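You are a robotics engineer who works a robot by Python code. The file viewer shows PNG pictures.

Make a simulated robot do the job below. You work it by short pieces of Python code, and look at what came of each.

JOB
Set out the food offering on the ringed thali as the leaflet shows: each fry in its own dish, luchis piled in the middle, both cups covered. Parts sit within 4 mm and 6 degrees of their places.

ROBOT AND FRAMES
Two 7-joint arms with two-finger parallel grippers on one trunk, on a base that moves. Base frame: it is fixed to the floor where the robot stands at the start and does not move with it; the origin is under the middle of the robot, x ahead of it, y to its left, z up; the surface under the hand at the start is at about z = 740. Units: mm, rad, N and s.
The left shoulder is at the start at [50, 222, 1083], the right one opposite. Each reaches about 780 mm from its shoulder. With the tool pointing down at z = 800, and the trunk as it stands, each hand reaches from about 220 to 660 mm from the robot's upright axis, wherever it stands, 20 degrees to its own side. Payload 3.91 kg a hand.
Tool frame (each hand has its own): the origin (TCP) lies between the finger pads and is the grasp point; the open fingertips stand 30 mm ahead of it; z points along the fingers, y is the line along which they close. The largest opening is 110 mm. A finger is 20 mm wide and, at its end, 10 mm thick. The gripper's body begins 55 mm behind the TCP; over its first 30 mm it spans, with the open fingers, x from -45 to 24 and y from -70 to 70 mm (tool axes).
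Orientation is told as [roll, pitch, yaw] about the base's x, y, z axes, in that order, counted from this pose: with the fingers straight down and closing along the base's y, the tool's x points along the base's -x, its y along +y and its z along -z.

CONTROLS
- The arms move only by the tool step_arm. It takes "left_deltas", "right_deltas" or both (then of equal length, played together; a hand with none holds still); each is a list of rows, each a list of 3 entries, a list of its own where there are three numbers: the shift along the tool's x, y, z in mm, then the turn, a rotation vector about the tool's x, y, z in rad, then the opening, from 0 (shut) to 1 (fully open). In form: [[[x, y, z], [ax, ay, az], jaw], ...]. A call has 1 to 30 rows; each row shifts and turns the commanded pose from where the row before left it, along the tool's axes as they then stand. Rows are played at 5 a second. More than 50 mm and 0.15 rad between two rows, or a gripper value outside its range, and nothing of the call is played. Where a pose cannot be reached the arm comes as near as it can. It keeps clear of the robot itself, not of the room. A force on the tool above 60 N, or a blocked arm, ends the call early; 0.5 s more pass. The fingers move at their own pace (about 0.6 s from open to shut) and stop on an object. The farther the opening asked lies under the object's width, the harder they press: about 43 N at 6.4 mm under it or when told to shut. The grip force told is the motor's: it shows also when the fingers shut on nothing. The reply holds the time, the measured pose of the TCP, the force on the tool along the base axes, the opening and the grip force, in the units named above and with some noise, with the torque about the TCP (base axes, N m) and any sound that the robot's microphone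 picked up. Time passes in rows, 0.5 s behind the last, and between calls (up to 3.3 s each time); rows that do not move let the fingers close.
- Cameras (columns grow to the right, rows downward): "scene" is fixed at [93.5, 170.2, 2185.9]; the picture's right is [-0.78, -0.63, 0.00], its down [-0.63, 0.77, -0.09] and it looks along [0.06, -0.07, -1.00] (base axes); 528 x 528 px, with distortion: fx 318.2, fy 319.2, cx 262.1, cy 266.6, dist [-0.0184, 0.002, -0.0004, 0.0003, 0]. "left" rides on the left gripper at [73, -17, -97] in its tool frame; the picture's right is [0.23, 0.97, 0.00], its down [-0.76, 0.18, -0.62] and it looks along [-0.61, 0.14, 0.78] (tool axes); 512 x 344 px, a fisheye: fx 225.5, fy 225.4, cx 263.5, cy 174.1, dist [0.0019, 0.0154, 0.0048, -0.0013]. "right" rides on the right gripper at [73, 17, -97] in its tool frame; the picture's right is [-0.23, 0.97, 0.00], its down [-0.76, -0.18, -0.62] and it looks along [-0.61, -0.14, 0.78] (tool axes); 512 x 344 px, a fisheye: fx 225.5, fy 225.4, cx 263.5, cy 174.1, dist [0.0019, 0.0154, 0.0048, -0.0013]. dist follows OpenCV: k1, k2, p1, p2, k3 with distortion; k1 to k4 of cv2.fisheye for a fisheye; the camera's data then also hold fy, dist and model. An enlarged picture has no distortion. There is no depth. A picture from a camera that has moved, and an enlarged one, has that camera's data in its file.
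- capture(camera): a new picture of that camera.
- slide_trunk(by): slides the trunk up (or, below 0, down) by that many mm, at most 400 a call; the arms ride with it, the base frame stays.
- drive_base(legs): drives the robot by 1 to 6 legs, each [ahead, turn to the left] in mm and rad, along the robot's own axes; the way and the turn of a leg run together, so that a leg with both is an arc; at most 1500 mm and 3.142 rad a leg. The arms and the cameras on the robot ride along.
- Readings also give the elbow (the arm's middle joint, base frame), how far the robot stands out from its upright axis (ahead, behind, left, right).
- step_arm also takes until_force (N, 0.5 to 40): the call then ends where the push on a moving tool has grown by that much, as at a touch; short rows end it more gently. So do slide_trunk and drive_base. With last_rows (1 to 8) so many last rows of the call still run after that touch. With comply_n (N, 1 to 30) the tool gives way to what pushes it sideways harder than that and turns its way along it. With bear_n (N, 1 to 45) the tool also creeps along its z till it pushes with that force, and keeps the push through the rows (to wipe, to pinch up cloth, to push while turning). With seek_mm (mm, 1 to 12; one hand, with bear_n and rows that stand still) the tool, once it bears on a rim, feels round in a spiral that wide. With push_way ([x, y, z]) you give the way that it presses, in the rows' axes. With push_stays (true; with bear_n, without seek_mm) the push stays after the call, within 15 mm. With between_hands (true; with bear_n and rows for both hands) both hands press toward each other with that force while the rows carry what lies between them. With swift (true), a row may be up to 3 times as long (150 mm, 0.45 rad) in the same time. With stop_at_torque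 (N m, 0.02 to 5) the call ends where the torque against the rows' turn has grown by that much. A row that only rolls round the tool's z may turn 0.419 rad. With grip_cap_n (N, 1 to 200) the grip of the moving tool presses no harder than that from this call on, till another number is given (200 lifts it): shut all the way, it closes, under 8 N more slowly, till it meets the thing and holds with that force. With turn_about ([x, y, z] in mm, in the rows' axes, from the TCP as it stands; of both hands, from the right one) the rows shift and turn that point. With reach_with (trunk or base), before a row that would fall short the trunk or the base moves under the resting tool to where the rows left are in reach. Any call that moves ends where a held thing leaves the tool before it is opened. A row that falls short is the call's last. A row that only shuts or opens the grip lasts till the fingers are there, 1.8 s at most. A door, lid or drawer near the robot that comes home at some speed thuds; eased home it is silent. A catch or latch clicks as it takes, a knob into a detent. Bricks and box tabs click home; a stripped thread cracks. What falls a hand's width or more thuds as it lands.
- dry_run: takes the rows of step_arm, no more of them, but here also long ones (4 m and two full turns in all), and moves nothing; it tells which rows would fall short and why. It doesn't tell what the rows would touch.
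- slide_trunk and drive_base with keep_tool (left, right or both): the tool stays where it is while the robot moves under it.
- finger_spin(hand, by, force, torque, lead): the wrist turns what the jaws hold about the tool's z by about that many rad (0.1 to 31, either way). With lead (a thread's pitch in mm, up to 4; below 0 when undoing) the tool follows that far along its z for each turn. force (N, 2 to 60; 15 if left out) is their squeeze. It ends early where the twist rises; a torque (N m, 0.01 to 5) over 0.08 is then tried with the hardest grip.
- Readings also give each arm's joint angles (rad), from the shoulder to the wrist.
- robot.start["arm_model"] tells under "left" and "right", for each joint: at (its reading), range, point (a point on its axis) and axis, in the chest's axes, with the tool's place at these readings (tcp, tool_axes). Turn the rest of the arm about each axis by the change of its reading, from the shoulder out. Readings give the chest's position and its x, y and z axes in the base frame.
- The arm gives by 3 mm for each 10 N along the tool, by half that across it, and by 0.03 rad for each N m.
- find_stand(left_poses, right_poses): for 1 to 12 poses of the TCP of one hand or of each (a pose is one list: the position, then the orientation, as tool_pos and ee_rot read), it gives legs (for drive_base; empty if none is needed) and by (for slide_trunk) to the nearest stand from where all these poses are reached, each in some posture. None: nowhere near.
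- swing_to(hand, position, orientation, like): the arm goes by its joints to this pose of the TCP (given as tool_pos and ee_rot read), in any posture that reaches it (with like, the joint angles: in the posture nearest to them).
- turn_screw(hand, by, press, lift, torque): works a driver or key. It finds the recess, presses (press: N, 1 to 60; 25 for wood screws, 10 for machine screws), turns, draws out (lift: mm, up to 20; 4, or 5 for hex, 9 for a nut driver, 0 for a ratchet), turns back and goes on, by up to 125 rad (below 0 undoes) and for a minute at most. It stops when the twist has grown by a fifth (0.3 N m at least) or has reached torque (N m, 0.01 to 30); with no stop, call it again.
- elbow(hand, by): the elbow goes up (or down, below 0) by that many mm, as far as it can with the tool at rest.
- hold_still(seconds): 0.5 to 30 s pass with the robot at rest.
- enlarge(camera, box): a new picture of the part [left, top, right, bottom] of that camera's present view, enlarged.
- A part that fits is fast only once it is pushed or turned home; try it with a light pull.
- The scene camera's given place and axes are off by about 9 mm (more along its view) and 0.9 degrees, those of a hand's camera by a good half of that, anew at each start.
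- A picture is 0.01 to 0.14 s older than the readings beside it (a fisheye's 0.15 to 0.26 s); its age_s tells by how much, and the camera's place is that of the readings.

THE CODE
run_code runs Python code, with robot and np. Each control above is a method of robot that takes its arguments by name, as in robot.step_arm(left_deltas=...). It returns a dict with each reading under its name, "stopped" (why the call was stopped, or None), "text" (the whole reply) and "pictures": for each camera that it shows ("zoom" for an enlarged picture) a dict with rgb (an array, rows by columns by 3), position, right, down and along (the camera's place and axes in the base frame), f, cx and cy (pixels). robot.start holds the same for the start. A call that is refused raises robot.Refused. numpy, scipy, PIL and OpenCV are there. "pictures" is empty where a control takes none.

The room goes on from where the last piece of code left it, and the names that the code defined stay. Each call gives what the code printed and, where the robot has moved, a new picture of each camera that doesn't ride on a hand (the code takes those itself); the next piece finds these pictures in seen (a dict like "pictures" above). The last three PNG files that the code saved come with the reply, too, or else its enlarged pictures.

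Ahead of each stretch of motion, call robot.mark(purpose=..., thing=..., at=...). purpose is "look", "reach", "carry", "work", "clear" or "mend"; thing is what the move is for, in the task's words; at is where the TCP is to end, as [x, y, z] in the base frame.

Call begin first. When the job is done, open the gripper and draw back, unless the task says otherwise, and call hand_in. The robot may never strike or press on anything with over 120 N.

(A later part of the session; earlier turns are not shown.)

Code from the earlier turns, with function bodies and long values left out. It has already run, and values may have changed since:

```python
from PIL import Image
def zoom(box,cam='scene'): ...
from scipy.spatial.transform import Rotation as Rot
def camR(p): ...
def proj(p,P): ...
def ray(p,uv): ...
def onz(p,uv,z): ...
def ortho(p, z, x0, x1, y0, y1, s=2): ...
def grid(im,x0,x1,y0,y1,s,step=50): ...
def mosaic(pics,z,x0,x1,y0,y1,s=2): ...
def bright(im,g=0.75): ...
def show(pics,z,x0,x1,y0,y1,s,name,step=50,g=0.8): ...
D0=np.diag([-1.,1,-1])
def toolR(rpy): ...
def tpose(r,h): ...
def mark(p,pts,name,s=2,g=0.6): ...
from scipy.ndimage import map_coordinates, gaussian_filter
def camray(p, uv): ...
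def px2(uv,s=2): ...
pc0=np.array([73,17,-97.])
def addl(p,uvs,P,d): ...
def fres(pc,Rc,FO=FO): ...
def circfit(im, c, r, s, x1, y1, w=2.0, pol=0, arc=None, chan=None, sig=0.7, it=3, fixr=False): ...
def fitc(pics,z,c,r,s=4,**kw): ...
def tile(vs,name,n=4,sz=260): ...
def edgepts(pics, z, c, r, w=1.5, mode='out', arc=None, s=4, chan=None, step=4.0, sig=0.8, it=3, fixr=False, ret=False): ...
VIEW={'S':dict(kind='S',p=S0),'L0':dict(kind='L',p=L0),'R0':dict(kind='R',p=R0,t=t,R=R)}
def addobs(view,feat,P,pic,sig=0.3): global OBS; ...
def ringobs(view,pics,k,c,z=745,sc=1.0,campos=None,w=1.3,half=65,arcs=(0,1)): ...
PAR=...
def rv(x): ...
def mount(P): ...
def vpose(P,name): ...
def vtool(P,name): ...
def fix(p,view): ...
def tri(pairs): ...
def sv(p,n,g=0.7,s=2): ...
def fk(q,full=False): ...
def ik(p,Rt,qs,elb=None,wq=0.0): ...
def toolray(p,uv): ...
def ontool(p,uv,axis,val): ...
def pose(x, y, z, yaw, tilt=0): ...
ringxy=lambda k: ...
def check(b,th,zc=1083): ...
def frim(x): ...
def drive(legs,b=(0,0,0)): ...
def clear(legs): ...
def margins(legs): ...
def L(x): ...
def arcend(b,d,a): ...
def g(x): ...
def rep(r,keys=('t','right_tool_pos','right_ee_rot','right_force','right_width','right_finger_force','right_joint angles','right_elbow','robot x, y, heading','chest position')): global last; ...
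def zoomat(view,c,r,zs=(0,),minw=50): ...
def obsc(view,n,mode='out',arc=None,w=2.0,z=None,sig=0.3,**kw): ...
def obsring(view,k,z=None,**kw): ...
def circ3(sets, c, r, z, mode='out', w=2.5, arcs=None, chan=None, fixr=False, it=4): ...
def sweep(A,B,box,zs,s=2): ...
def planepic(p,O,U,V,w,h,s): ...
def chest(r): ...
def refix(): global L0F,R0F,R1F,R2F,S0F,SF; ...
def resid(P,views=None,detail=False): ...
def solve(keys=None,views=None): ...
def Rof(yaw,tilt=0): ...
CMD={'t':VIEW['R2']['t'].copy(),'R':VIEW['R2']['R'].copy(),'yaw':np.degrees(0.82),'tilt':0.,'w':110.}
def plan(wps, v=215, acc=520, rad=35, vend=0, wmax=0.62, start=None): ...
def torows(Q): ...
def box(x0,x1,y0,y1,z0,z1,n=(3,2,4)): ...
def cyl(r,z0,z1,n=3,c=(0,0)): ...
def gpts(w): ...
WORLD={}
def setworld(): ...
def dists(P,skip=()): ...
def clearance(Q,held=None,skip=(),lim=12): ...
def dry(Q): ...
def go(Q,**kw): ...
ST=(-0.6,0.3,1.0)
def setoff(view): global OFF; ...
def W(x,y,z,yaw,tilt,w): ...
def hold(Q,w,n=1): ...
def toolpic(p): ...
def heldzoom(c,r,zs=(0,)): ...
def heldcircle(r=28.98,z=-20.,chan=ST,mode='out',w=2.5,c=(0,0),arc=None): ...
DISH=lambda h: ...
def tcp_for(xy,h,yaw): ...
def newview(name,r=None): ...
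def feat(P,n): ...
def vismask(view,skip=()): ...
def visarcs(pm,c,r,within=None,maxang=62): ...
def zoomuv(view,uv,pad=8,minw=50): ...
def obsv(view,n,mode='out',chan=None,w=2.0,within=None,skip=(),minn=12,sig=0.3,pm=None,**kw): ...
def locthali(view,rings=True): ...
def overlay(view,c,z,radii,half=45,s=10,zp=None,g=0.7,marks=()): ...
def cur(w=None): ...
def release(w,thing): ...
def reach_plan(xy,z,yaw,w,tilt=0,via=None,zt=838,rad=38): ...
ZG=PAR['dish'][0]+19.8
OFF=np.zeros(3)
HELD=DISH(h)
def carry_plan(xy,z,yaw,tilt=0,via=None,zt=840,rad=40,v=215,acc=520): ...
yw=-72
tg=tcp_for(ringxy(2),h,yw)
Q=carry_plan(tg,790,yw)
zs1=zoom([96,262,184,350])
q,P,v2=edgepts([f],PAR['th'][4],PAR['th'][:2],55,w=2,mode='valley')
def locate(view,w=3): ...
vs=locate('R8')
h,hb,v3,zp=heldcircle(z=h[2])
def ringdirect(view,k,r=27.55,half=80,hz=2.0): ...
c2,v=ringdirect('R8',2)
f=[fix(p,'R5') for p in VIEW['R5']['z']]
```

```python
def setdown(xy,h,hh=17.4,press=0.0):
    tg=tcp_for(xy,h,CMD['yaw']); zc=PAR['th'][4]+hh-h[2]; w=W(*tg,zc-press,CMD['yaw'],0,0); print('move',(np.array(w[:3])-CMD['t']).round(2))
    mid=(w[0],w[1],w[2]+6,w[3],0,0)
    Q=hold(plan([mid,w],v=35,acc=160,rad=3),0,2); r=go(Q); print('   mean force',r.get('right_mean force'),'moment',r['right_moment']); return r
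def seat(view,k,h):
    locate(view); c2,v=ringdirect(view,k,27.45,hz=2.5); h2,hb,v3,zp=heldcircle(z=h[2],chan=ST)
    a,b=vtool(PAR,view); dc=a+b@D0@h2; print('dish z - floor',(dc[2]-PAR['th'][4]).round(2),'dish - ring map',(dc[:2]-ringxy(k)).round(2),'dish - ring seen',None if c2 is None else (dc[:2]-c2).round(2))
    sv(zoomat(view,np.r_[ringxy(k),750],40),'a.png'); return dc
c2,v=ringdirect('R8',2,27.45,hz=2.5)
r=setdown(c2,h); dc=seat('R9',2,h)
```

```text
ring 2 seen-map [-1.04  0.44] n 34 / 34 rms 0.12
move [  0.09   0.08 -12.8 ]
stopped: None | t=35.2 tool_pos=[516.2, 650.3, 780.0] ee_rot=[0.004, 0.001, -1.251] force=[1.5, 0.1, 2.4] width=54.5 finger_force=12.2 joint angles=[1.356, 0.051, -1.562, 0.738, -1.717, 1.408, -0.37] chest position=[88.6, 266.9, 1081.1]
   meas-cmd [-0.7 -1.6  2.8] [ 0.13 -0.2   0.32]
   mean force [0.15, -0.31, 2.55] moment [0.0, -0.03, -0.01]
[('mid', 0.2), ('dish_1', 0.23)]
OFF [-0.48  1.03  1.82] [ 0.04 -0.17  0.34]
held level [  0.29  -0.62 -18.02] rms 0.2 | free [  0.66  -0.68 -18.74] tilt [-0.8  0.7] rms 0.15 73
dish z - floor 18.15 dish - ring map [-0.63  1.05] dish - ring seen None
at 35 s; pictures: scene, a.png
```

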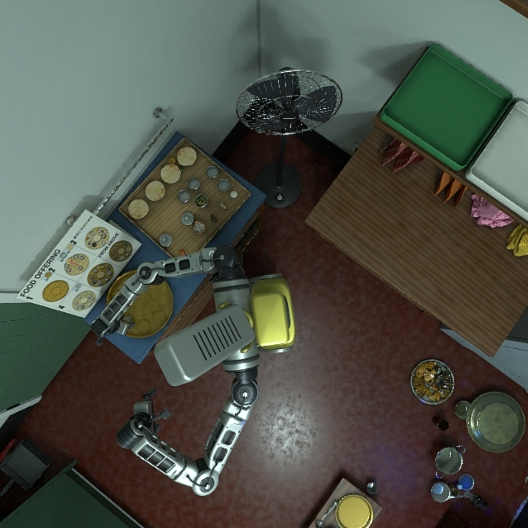

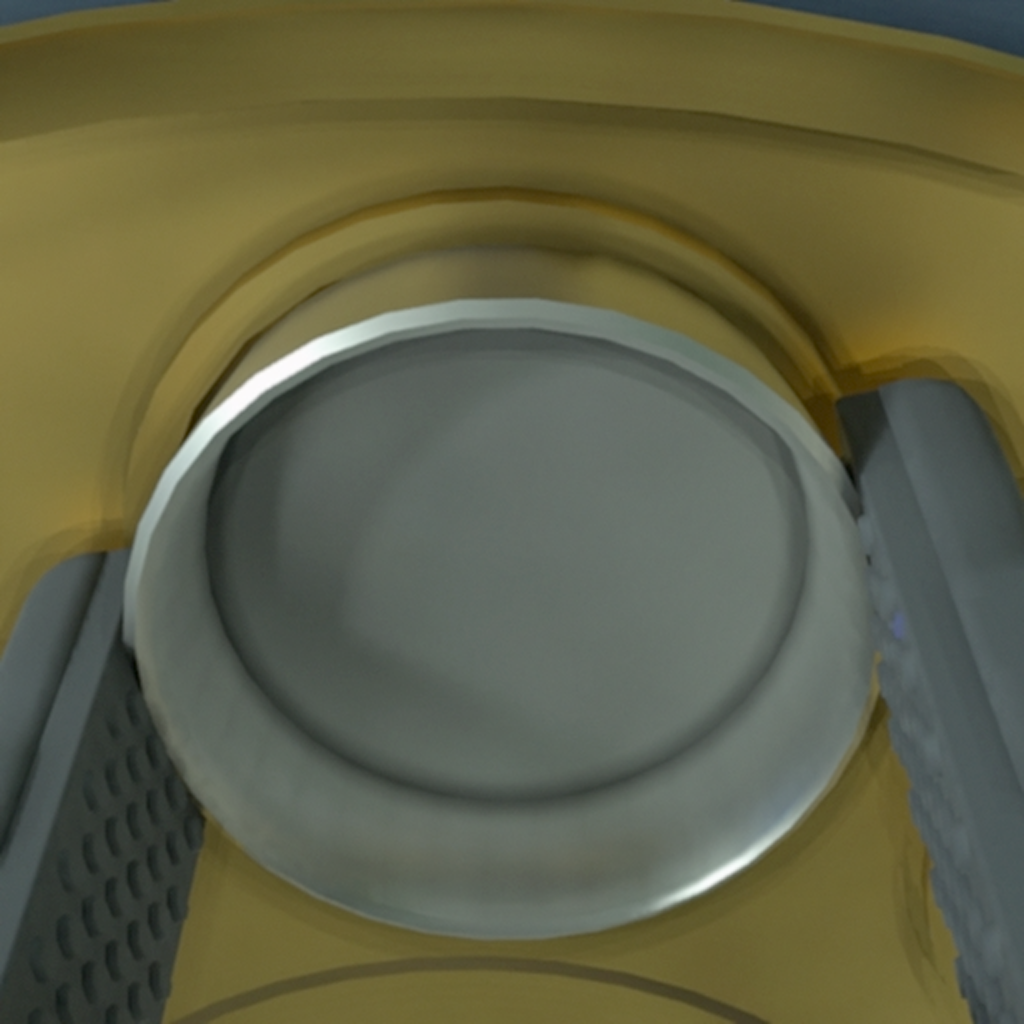

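```python
NV=[10]
def vname(): NV[0]+=1; return 'R%d'%NV[0]
def letgo_dish(k,dc,name,w=68):
    global HELD,OFF
    n='dish_%d'%k; PAR[n]=dc[:2].copy(); HELD=None
    release(w,name); v=vname(); locate(v); solve(['v_'+v,n],[v]); WORLD[n]=(*PAR[n],29,761.5); print(n,'- ring',(PAR[n]-ringxy(k)).round(2)); OFF=np.zeros(3)
def fetch(n,name,yaw,via=None,z=None,w=74,cap=15,rng=(53,58.5)):
    z=z or PAR['dish'][0]+20.5
    Q=reach_plan(PAR[n][:2],z,yaw,w,via=via); cl=clearance(Q); print(len(Q),cl); Q=hold(hold(Q,w),0)
    assert all(v[0]>2 for v in cl.values()); d=dry(Q); assert d.startswith('every row'),d
    robot.mark(purpose='reach',thing=name,at=[*map(float,PAR[n][:2]),float(z)])
    r=go(Q,grip_cap_n=cap); assert r['stopped'] is None and rng[0]<r['right_width']<rng[1]; del WORLD[n]
def bring(k,name,yaw,via=None):
    global HELD,h
    h,hb,v,zp=heldcircle(); HELD=DISH(h); tg=tcp_for(ringxy(k),h,yaw)
    Q=carry_plan(tg,790,yaw,via=via); cl=clearance(Q,HELD); print(len(Q),cl); assert all(v[0]>2 for k_,v in cl.items() if k_!='floor'); d=dry(Q); assert d.startswith('every row'),d
    robot.mark(purpose='carry',thing=name,at=[float(tg[0]),float(tg[1]),779])
    r=go(Q); assert r['stopped'] is None
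    vw=vname(); vs=locate(vw); h,hb,v3,zp=heldcircle(z=h[2]); c2,v=ringdirect(vw,k,27.45,hz=2.5)
    tile(vs[:4]+[v3]+([v] if v is not None else []),'b.png',3,340); return c2
letgo_dish(2,dc,'dish 2')
fetch('C','dish 3',-62)
c2=bring(0,'dish 3 to the far ring',-22,via=[(630,330,842,-40,0,0)])
```

```text
stopped: None | t=35.8 tool_pos=[515.6, 650.6, 777.4] ee_rot=[-0.004, -0.003, -1.251] force=[0.1, 0.1, -0.5] width=67.6 finger_force=0.1 joint angles=[1.353, 0.042, -1.56, 0.717, -1.712, 1.412, -0.384] chest position=[88.7, 266.9, 1081.1]
   meas-cmd [-1.3 -1.3  0.2] [-0.23  0.16  0.32]
[('mid', 0.22), ('dish_1', 0.25), ('dish_2', 0.41)]
OFF [-0.5   0.86  0.52] [-0.3   0.22  0.27]
dish_2 - ring [-0.8   0.47]
20 {'C': (8.0, 18), 'cupS': (7.1, 19), 'dish_2': (4.0, 0), 'thrim': (10.9, 0), 'floor': (6.7, 19)}
stopped: None | t=41.9 tool_pos=[683.6, 49.2, 780.5] ee_rot=[-0.004, 0.002, -1.082] force=[-0.6, 0.4, -0.6] width=55.0 finger_force=12.0 joint angles=[1.288, 1.82, -1.751, 1.648, -1.529, 1.117, -1.429] chest position=[89.4, 266.3, 1085.4]
   meas-cmd [ 0.3  0.7 -0.2] [-0.01  0.26  0.01]
held level [ -0.11  -0.39 -19.3 ] rms 0.16 | free [ -0.25  -0.37 -19.01] tilt [ 0.3 -0.4] rms 0.15 75
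18 {'leaflet': (36.8, 17), 'floor': (3.9, 0)}
stopped: None | t=45.7 tool_pos=[624.6, 553.3, 789.7] ee_rot=[0.001, -0.001, -0.384] force=[-0.1, 0.1, -0.4] width=54.8 finger_force=12.2 joint angles=[1.353, 0.433, -1.52, 0.983, -1.716, 1.428, -1.382] chest position=[87.7, 266.8, 1082.9]
   meas-cmd [-0.9 -0.7 -0.3] [ 0.03 -0.07 -0.  ]
[('mid', 0.18), ('dish_1', 0.31)]
OFF [-0.9   0.25  3.58] [ 0.07 -0.1  -0.11]
held level [ -0.19  -0.34 -19.12] rms 0.14 | free [ -0.36  -0.35 -18.8 ] tilt [ 0.3 -0.4] rms 0.13 73
ring 0 seen-map [-0.18  0.46] n 34 / 34 rms 0.09
at 46 s; pictures: scene, b.png
```

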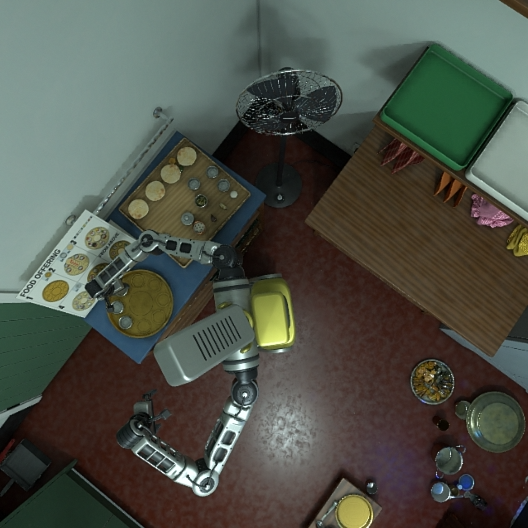

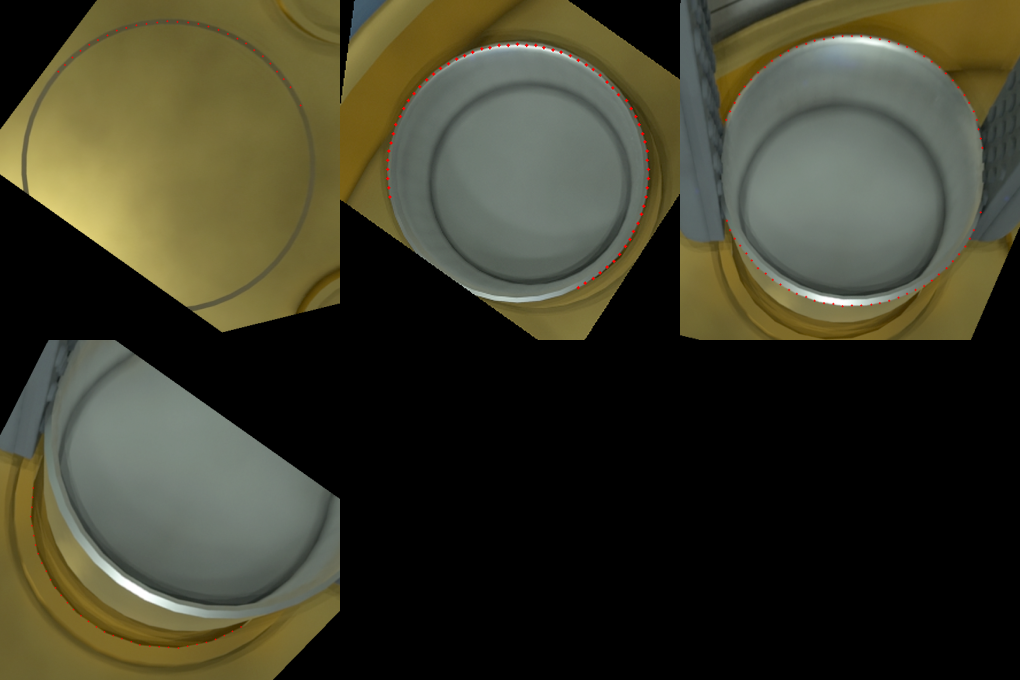

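```python
vw='R%d'%NV[0]; print(vw,VIEW[vw]['p']['age_s'],[ (k,VIEW[k]['p']['age_s']) for k in VIEW if k.startswith('R') and 'p' in VIEW[k]])
f=fix(VIEW[vw]['z'][0],vw)
q,P,v=edgepts([f],PAR['th'][4],PAR['th'][:2],55,w=2,mode='valley',arc=[(-130,150)]); print(q,q[:2]-PAR['th'][:2], f['position'])
f=fix(VIEW[vw]['z'][1],vw)
q,P,v=edgepts([f],PAR['dish'][0],PAR['dish_1'],29,w=2,chan=ST,arc=[(-150,120)]); print(q,q[:2]-PAR['dish_1'])
for k in VIEW:
    if 'cmd' in VIEW[k] and 'v_'+k in PAR: print(k,(vtool(PAR,k)[0]-VIEW[k]['cmd']).round(2),(VIEW[k]['t']-VIEW[k]['cmd']).round(2))
```

```text
R12 0.254 [('R0', 0.255), ('R1', 0.247), ('R2', 0.234), ('R2b', 0.234), ('R3', 0.256), ('R4', 0.241), ('R5', 0.243), ('R6', 0.243), ('R7', 0.244), ('R8', 0.248), ('R9', 0.249), ('R11', 0.249), ('R12', 0.254)]
[522.43 548.4   54.83  58.  ] [0.37 0.16] [563.7  597.97 887.33]
[590.4  626.77  29.04  68.  ] [-0.35 -0.11]
R5 [ 0.13 -1.67  1.14] [-0.2  -0.53 -0.  ]
R6 [-0.39  0.04  1.09] [-0.31 -0.31  0.9 ]
R7 [-0.79  0.11 -0.67] [-0.26 -0.33  0.21]
R8 [-0.88  0.38  1.08] [-0.57 -1.08  0.  ]
R9 [-0.48  1.03  1.82] [-0.29 -0.61  1.25]
R11 [-0.52  0.63  0.45] [-0.96 -0.66  0.56]
R12 [-0.9   0.25  3.58] [-0.56 -0.34  0.25]
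at 46 s; pictures: none, as the robot has not moved
```

```python
r=robot.hold_still(seconds=0.5); rep(r,('t','right_tool_pos','right_ee_rot','right_force','chest position'))
vw=vname(); vs=locate(vw); h,hb,v3,zp=heldcircle(z=h[2]); c2,v=ringdirect(vw,0,27.45,hz=2.5)
```

```text
stopped: None | t=46.2 tool_pos=[624.5, 553.6, 790.0] ee_rot=[0.003, -0.001, -0.384] force=[0.0, -0.2, 0.1] chest position=[87.7, 266.8, 1082.9]
[('mid', 0.29), ('dish_1', 0.28)]
OFF [-0.8   0.26  0.09] [ 0.12 -0.16 -0.1 ]
held level [ -0.17  -0.31 -19.18] rms 0.17 | free [ -0.32  -0.34 -18.91] tilt [ 0.2 -0.5] rms 0.16 74
ring 0 seen-map [-0.06  0.34] n 31 / 31 rms 0.1
at 46 s; pictures: scene, 196_zoom.png, 197_zoom.png, 198_zoom.png
```

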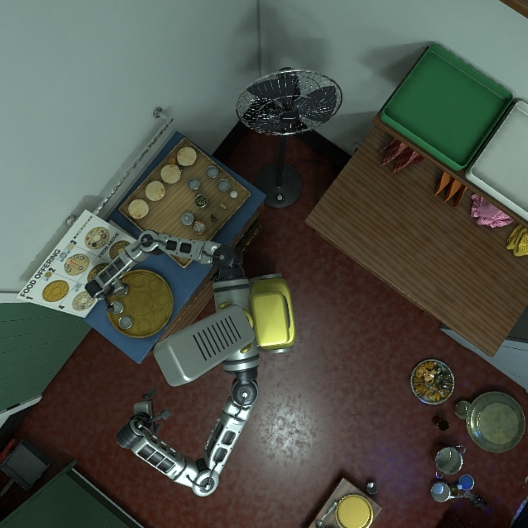

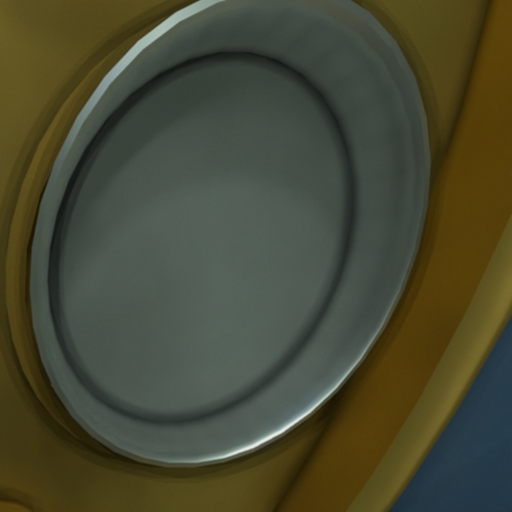

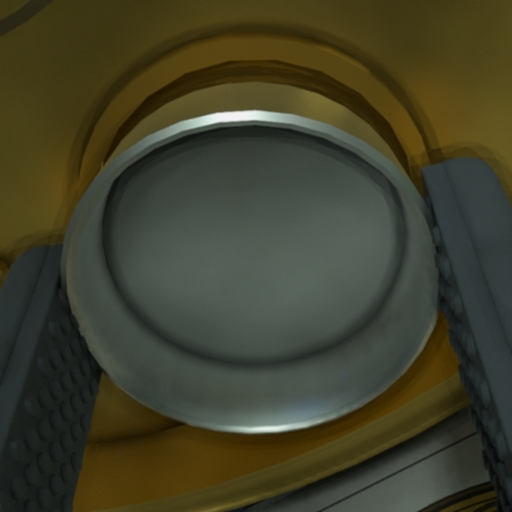

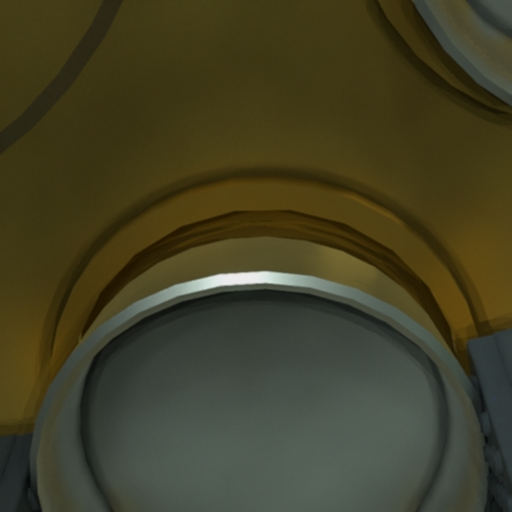

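```python
for k in ('R3','R5','R8','R12'): VIEW[k]['sig']=np.r_[1.0,1.0,3,[.0015]*3]
def locate(view,w=3,lag=False):
    global OFF
    newview(view)
    if lag: VIEW[view]['sig']=np.r_[0.8,0.8,3,[.0012]*3]
    pm=vismask(view); vs=[obsv(view,'mid','valley',w=w,it=4,sig=0.2,pm=pm)]
    for n in list(PAR):
        if n.startswith('dish_') and np.hypot(*(PAR[n]-CMD['t'][:2]))<170: vs.append(obsv(view,n,chan=ST,w=w,it=4,minn=30))
    solve(['v_'+view],[view]); print([d[1:] for d in resid(PAR,[view],True)]); setoff(view)
    if lag: OFF[2]=0.2
    return [v for v in vs if v is not None]
r=setdown(c2,h,press=0.2); dc=seat(vname(),0,h)
```

```text
move [  0.77  -0.01 -10.86]
stopped: None | t=47.6 tool_pos=[625.1, 553.2, 779.6] ee_rot=[0.001, -0.001, -0.384] force=[0.7, -0.5, 2.3] width=54.8 finger_force=12.8 joint angles=[1.335, 0.422, -1.524, 0.958, -1.721, 1.408, -1.395] chest position=[87.5, 266.7, 1082.9]
   meas-cmd [-1.2 -0.8  0.5] [ 0.03 -0.07 -0.  ]
   mean force [-0.01, 0.21, 1.47] moment [-0.03, 0.02, 0.06]
[('mid', 0.28), ('dish_1', 0.27)]
OFF [-0.57  0.41  0.52] [ 0.03 -0.15 -0.06]
ring 0 seen-map [-0.22  0.42] n 15 / 15 rms 0.07
held level [ -0.16  -0.4  -19.29] rms 0.17 | free [ -0.34  -0.38 -18.94] tilt [ 0.4 -0.4] rms 0.16 76
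dish z - floor 17.52 dish - ring map [0.2  0.41] dish - ring seen [ 0.42 -0.01]
at 48 s; pictures: scene, a.png
```

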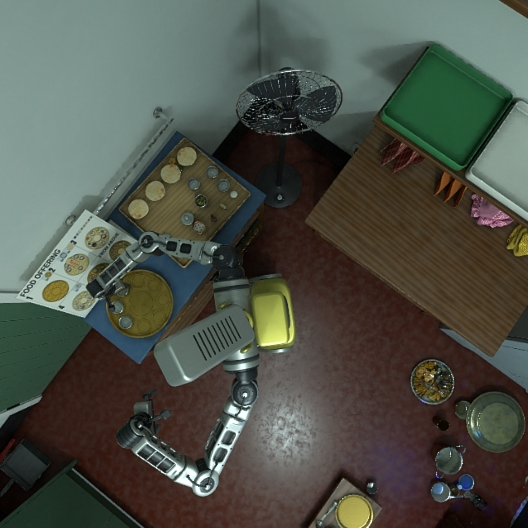

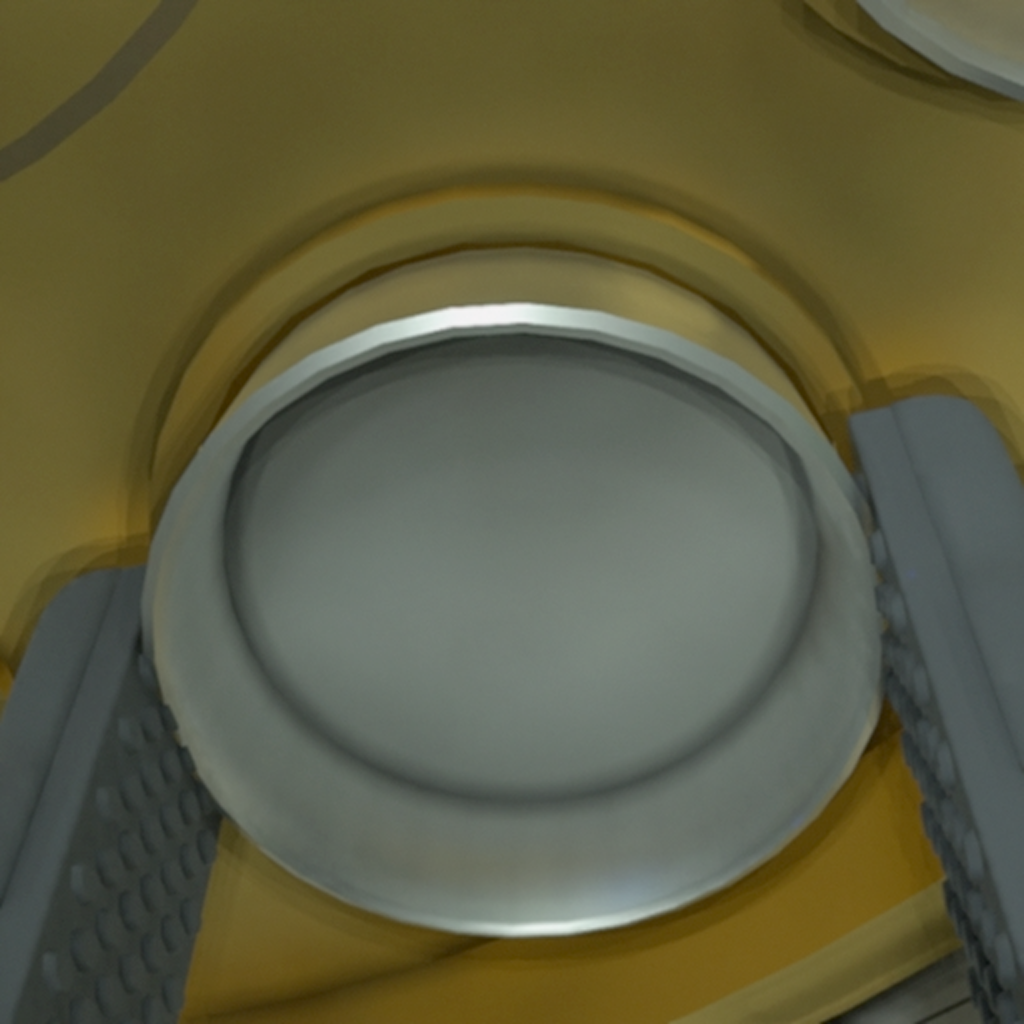

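```python
def bring(k,name,yaw,via=None):
    global HELD,h,OFF
    h,hb,v,zp=heldcircle(); HELD=DISH(h); tg=tcp_for(ringxy(k),h,yaw)-[-0.6,0.4]
    Q=carry_plan(tg,790,yaw,via=via)[:-1]; cl=clearance(Q,HELD); print(len(Q),cl); assert all(v[0]>2 for k_,v in cl.items() if k_!='floor'); d=dry(Q); assert d.startswith('every row'),d
    robot.mark(purpose='carry',thing=name,at=[float(tg[0]),float(tg[1]),779])
    r=go(Q); assert r['stopped'] is None
    vw=vname(); vs=locate(vw,lag=True); h,hb,v3,zp=heldcircle(z=h[2]); c2,v=ringdirect(vw,k,27.45,hz=2.5)
    tile(vs[:4]+[v3]+([v] if v is not None else []),'b.png',3,340); return c2
def loctray(view,lag=False,w=2.5):
    newview(view)
    if lag: VIEW[view]['sig']=np.r_[0.8,0.8,3,[.0012]*3]
    pm=None; vs=[]
    for n in ('B','C','D','E','F','cupS','lid1','lid2'):
        if n in WORLD and np.hypot(*(PAR[n][:2]-CMD['t'][:2]))<190: vs.append(obsv(view,n,chan=ST,w=w,it=4,minn=30))
    solve(['v_'+view],[view]); print([d[1:] for d in resid(PAR,[view],True)]); setoff(view); return [v for v in vs if v is not None]
letgo_dish(0,dc,'dish 3')
fetch('D','dish 4',-62,via=[(632,330,840,-40,0,72)])
HELD=DISH(np.array([0,0,-20.])); vD=vname(); vs=loctray(vD); sv(VIEW[vD]['p'],'a.png')
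zg=zoomat(vD,(800,-42,752),50); sv(zg,'b.png'); zl3=zoomat(vD,(801,5,757),55); sv(zl3,'c.png')
```

```text
stopped: None | t=48.2 tool_pos=[625.4, 554.4, 778.1] ee_rot=[0.001, -0.001, -0.384] force=[-0.1, -0.7, -0.1] width=68.2 finger_force=0.0 joint angles=[1.333, 0.421, -1.524, 0.956, -1.721, 1.407, -1.395] chest position=[87.6, 266.8, 1082.8]
   meas-cmd [-0.9  0.4 -1. ] [ 0.03 -0.07 -0.  ]
[('mid', 0.26), ('dish_1', 0.26), ('dish_0', 0.12)]
OFF [-0.57  0.18 -0.45] [-0.   -0.14 -0.06]
dish_0 - ring [0.27 0.49]
19 {'D': (8.0, 17), 'dish_0': (4.9, 0), 'thrim': (5.7, 0), 'leaflet': (34.4, 0), 'floor': (6.7, 18)}
stopped: None | t=54.3 tool_pos=[685.5, -26.8, 781.9] ee_rot=[0.004, 0.002, -1.075] force=[-0.3, 0.9, 0.4] width=55.0 finger_force=12.2 joint angles=[1.307, 1.923, -1.799, 1.525, -1.445, 1.1, -1.684] chest position=[89.2, 266.8, 1082.3]
   meas-cmd [ 0.1 -1.6  1.2] [ 0.21 -0.15  0.41]
[('F', 0.15), ('cupS', 0.2)]
OFF [-0.06 -1.26 -0.26] [ 0.12 -0.14  0.25]
at 54 s; pictures: scene, a.png, b.png, c.png
```

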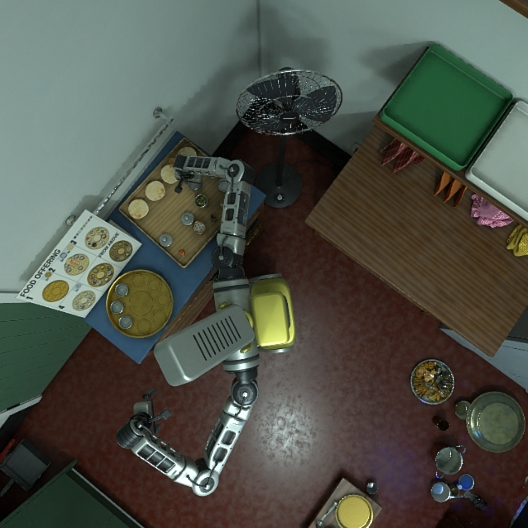

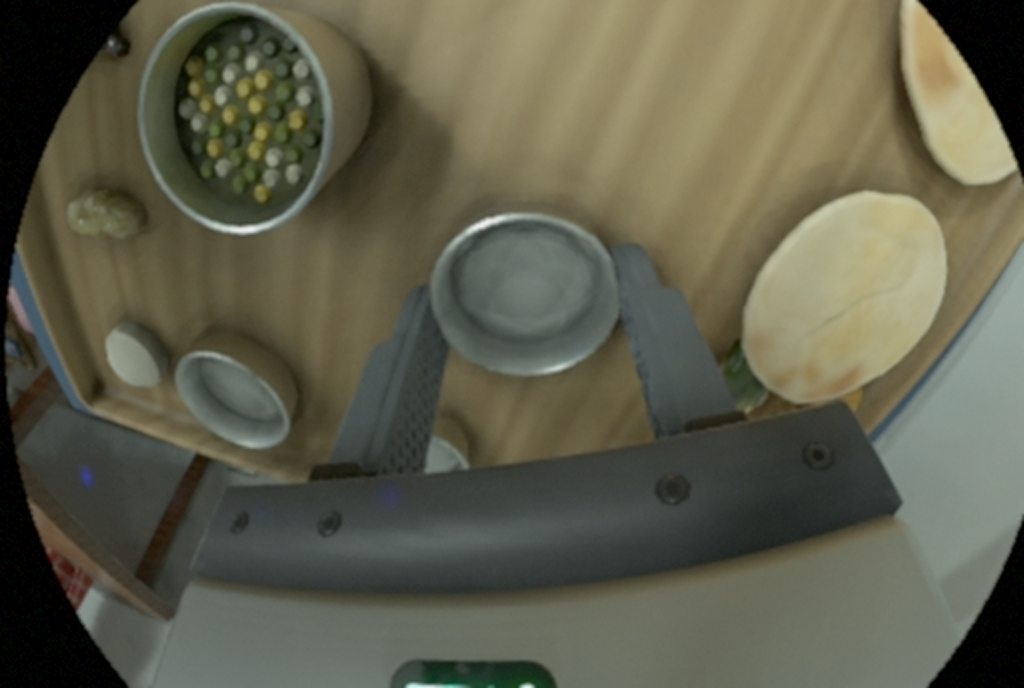

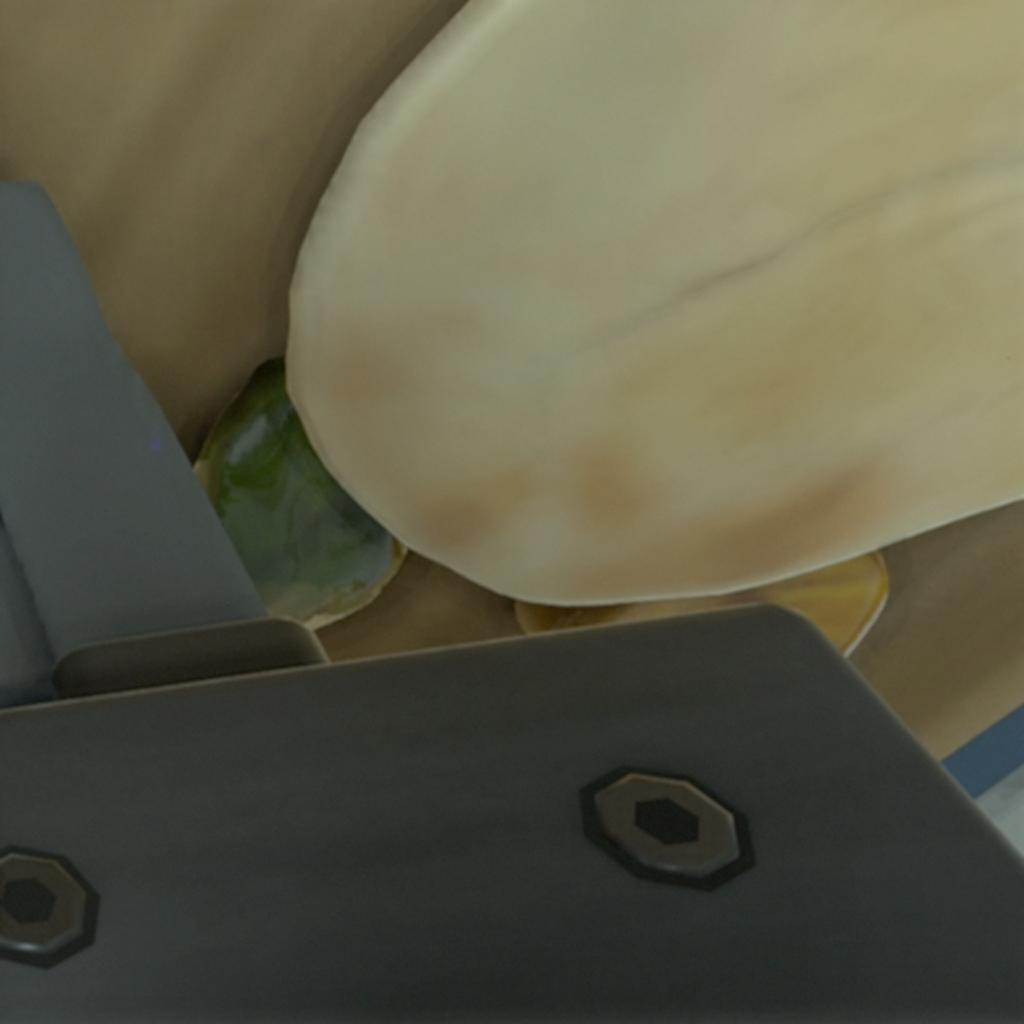

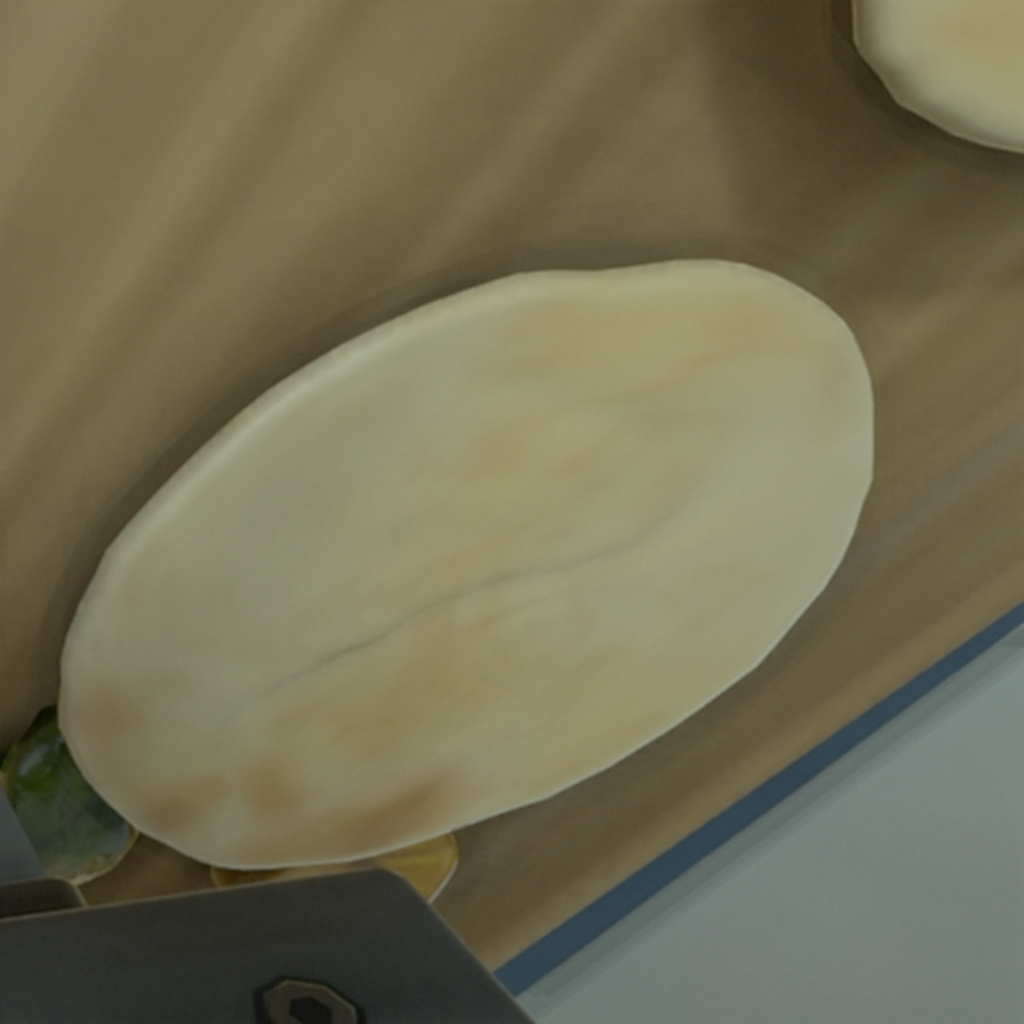

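```python
zwD=zoomat(vD,(510,-103,750),24); zbD=zoomat(vD,(512,-28,750),28)
OFF=np.zeros(3)
c2=bring(4,'dish 4 to the near ring',-22)
assert c2 is not None and np.linalg.norm(c2-ringxy(4))<1.5
r=setdown(c2,h,press=0.2); dc=seat(vname(),4,h)
```

```text
held level [ -1.16  -0.39 -20.44] rms 0.17 | free [ -1.23  -0.37 -20.29] tilt [0.2 0. ] rms 0.17 76
20 {'floor': (2.7, 0)}
stopped: stopped in row 8 (right hand): the held thing left the tool; the commanded pose is now the measured one | t=56.3 tool_pos=[616.2, 122.2, 840.3] ee_rot=[-0.005, -0.003, -0.9] force=[0.2, -0.6, 0.8] width=37.1 finger_force=0.0 joint angles=[1.244, 1.899, -1.503, 2.058, -1.593, 1.311, -1.255] chest position=[89.4, 266.8, 1080.7]
   meas-cmd [ 195.5 -420.2   50.3] [ -0.34   0.03 -29.57]
Traceback (most recent call last):
  File "code57", line 4, in <module>
    c2=bring(4,'dish 4 to the near ring',-22)
  File "code56", line 7, in bring
    r=go(Q); assert r['stopped'] is None
                    ^^^^^^^^^^^^^^^^^^^^
AssertionError
at 56 s; pictures: scene, 221_zoom.png, 222_zoom.png, 223_zoom.png
```

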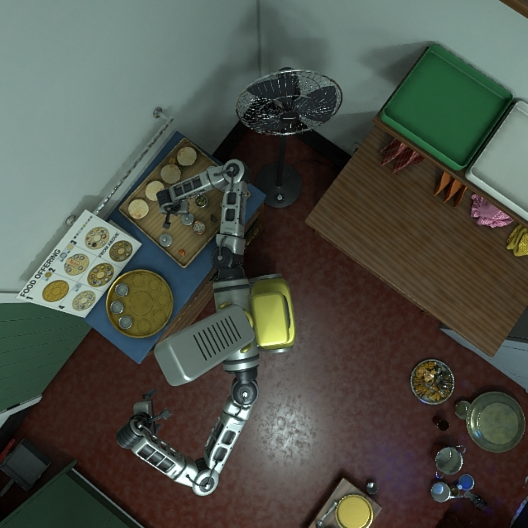

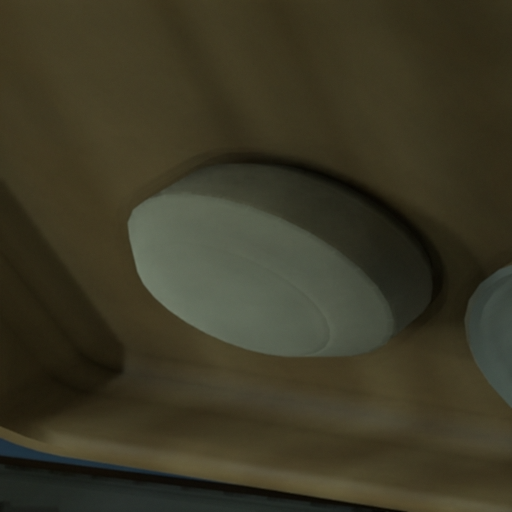

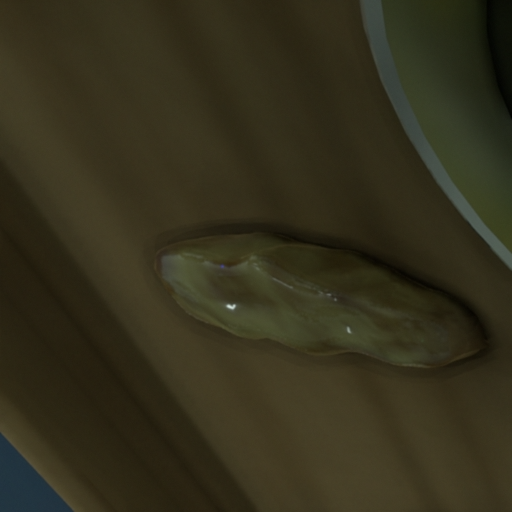

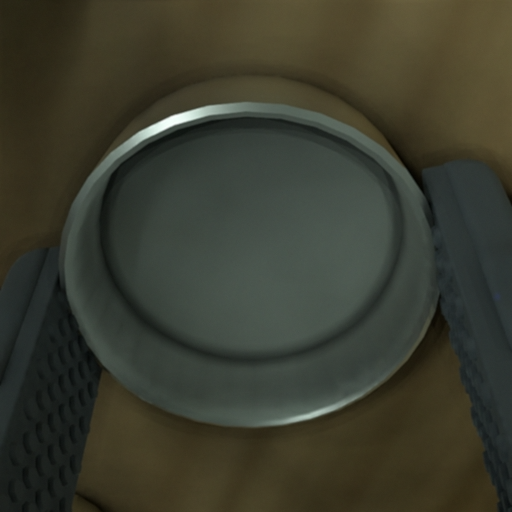

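```python
def resync(r,w=None):
    tt,RR=tpose(r,'right'); p=robot.capture(camera='right')['pictures']['right']; t2=np.asarray(p['position'])-RR@pc0
    c,Rch=chest(r); a,b=fk(np.array(r['right_joint angles']))
    e=Rot.from_matrix(RR@D0).as_euler('ZYX',degrees=True)
    CMD.update(t=(tt+t2+c+Rch@a)/3,R=RR,yaw=e[0],tilt=-e[1],w=r['right_width'] if w is None else w)
print(last['text'])
resync(last); HELD=None
zs2=zoom([135,150,235,250]); show([fix(zs2,'S')],752,470,880,-170,310,2.2,'a.png')
sv(robot.capture(camera='right')['pictures']['right'],'b.png')
```

```text
t: 56.3
left_tool_pos: [157.1, 725.4, 1031.8]
left_ee_rot: [-0.002, -0.001, 0.821]
left_force: [0.2, -0.2, -0.7]
left_moment: [-0.03, -0.03, -0.02]
left_width: 110.2
left_finger_force: 0.1
left_joint angles: [1.656, 1.031, -1.18, 1.937, -1.347, 1.984, -2.18]
left_elbow: [-106.3, 744.3, 1103.7]
right_tool_pos: [616.2, 122.2, 840.3]
right_ee_rot: [-0.005, -0.003, -0.9]
right_force: [0.2, -0.6, 0.8]
right_moment: [0.0, -0.01, 0.02]
right_width: 37.1
right_finger_force: 0.0
right_joint angles: [1.244, 1.899, -1.503, 2.058, -1.593, 1.311, -1.255]
right_elbow: [449.4, -97.7, 1105.1]
right joints allow a turn about the tool's z of: [4.189, -1.745]
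trunk travel left (down, up): [-322.0, 160.0]
robot x, y, heading: [90.1, 266.6, 0.819]
stands out: [431.0, 293.0, 538.0, 562.0]
chest position: [89.4, 266.8, 1080.7]
chest axes: [[0.6824, 0.731, -0.0004], [-0.731, 0.6824, -0.0002], [0.0001, 0.0005, 1.0]]
stops so far: 1
stopped in row 8 (right hand): the held thing left the tool; the commanded pose is now the measured one
at 58 s; pictures: a.png, b.png
```

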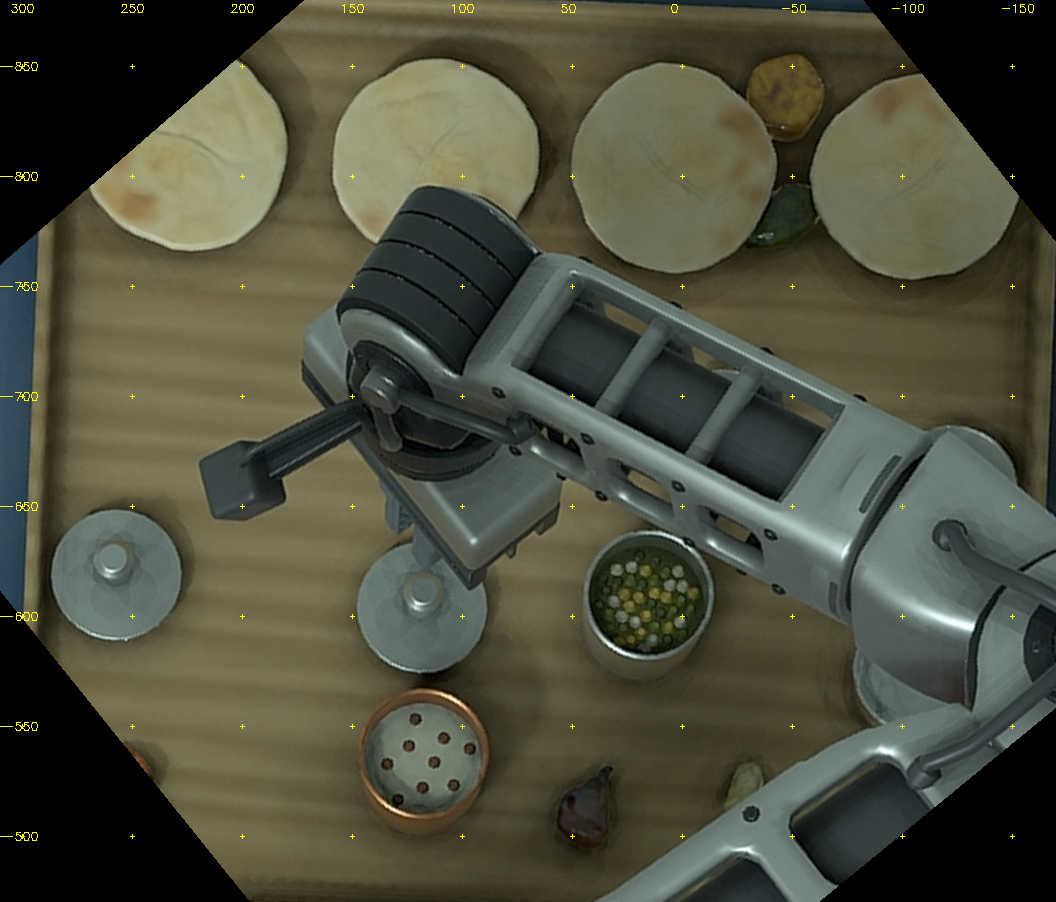

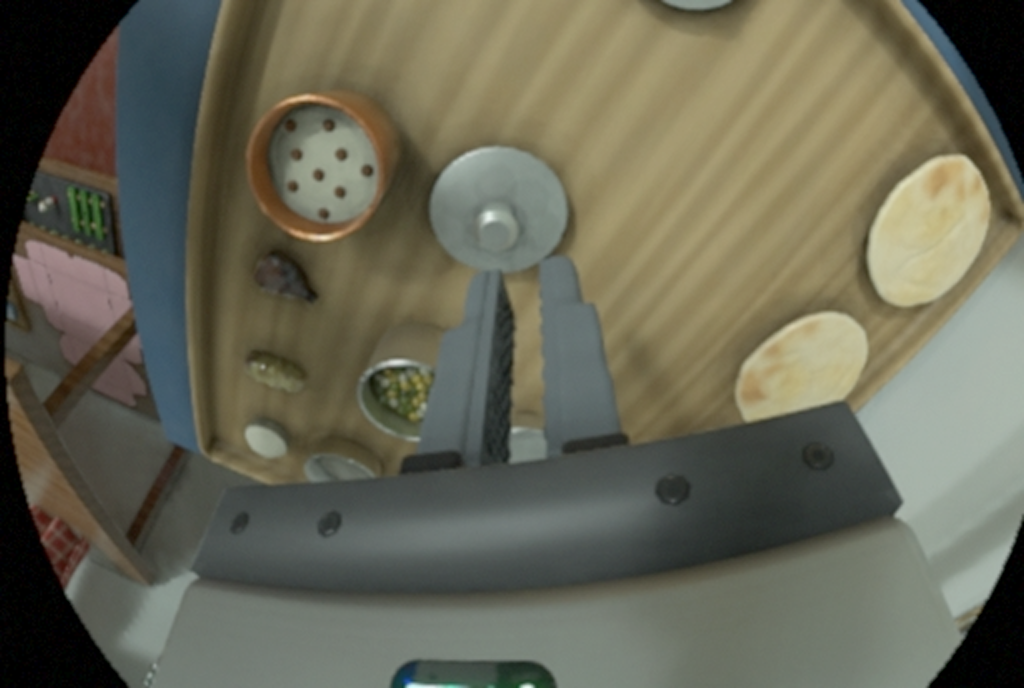

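```python
vM=vname(); newview(vM); VIEW[vM]['w']=12; VIEW[vM]['sig']=np.r_[2,2,2,[.003]*3]
for n in ('lid2','cupS'): obsv(vM,n,chan=ST,w=4,it=5,minn=25)
solve(['v_'+vM],[vM]); setoff(vM)
zm=zoom([235,185,295,245],'right'); sv(zm,'b.png')
zs3=zoom([175,165,215,205]); a=show([fix(zs3,'S')],PAR['dish'][0],630,740,-70,40,5,'a.png',10); b=show([fix(zm,vM)],PAR['dish'][0],630,740,-70,40,5,'a.png',10)
Image.fromarray(np.hstack([a,b])).save('a.png')
```

```text
OFF [ 0.31 -0.21 -1.07] [ 0.1  -0.18 -0.17]
at 58 s; pictures: b.png, a.png
```

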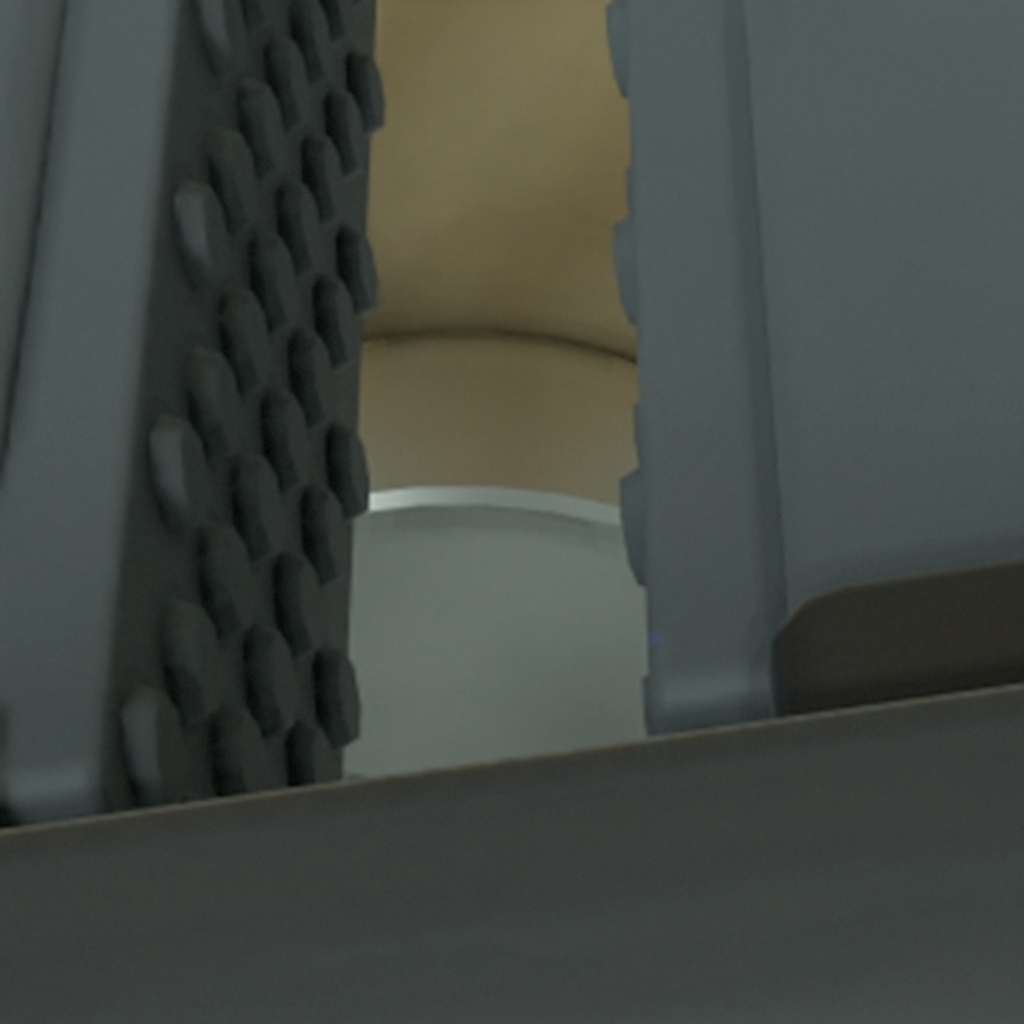

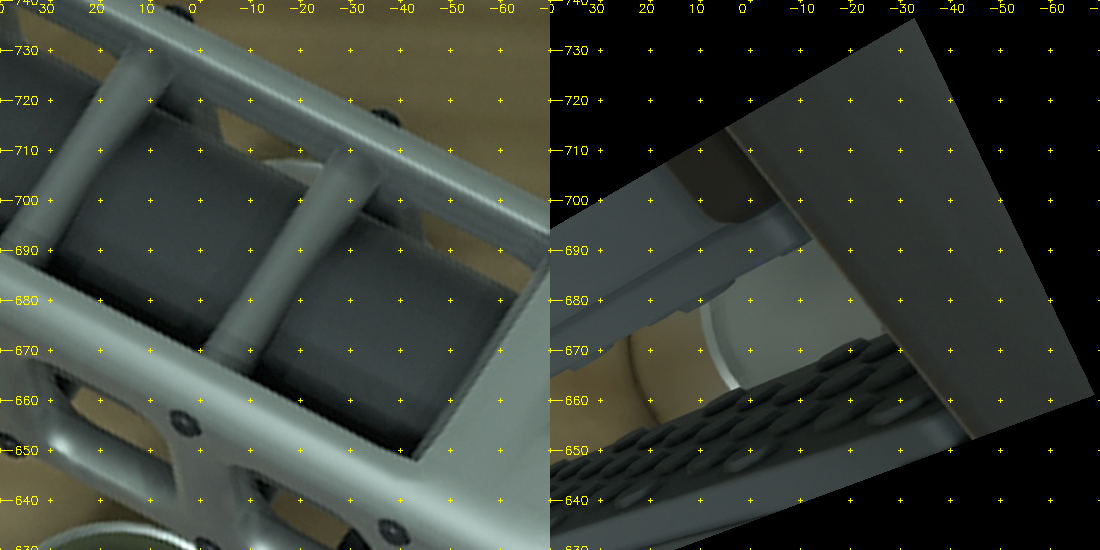

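```python
PAR['D2']=np.array([679.5,-19.]); PAR['dish_x']=PAR['D2']; WORLD['dish_x']=(679.5,-19,29,761.5); OFF=np.zeros(3)
CMD['w']=12; yw=-70
Q=plan([(679.5,-19,838,yw,0,76),(679.5,-19,806,yw,0,76)],rad=28); Q[:,5]=np.minimum(76,12+np.arange(1,len(Q)+1)*22); print(len(Q),clearance(Q),dry(Q))
robot.mark(purpose='mend',thing='dish 4, which slipped',at=[679.5,-19,778.5])
r=go(Q)
vw=vname(); vs=loctray(vw,lag=True); vs.append(obsv(vw,'dish_x',chan=ST,w=4,it=5)); solve(['dish_x'],[vw]); print(PAR['dish_x'],resid(PAR,[vw],True)); tile(vs,'a.png',3,340); sv(VIEW[vw]['p'],'b.png')
```

```text
7 {} every row is in reach
stopped: None | t=60.0 tool_pos=[679.4, -20.4, 804.0] ee_rot=[0.008, 0.0, -1.225] force=[-0.2, 0.0, -0.1] width=75.8 finger_force=0.0 joint angles=[1.26, 1.969, -1.695, 1.597, -1.452, 1.154, -1.503] chest position=[89.3, 266.5, 1080.9]
   meas-cmd [-0.1 -1.4 -2. ] [ 0.16 -0.43 -0.19]
[('E', 0.05), ('F', 0.11), ('cupS', 0.24)]
OFF [ 0.93 -0.92  0.49] [ 0.14 -0.41 -0.27]
[679.51 -18.26] [('R18', 'E', 0.05), ('R18', 'F', 0.11), ('R18', 'cupS', 0.24), ('R18', 'dish_x', 0.23)]
at 60 s; pictures: scene, a.png, b.png
```

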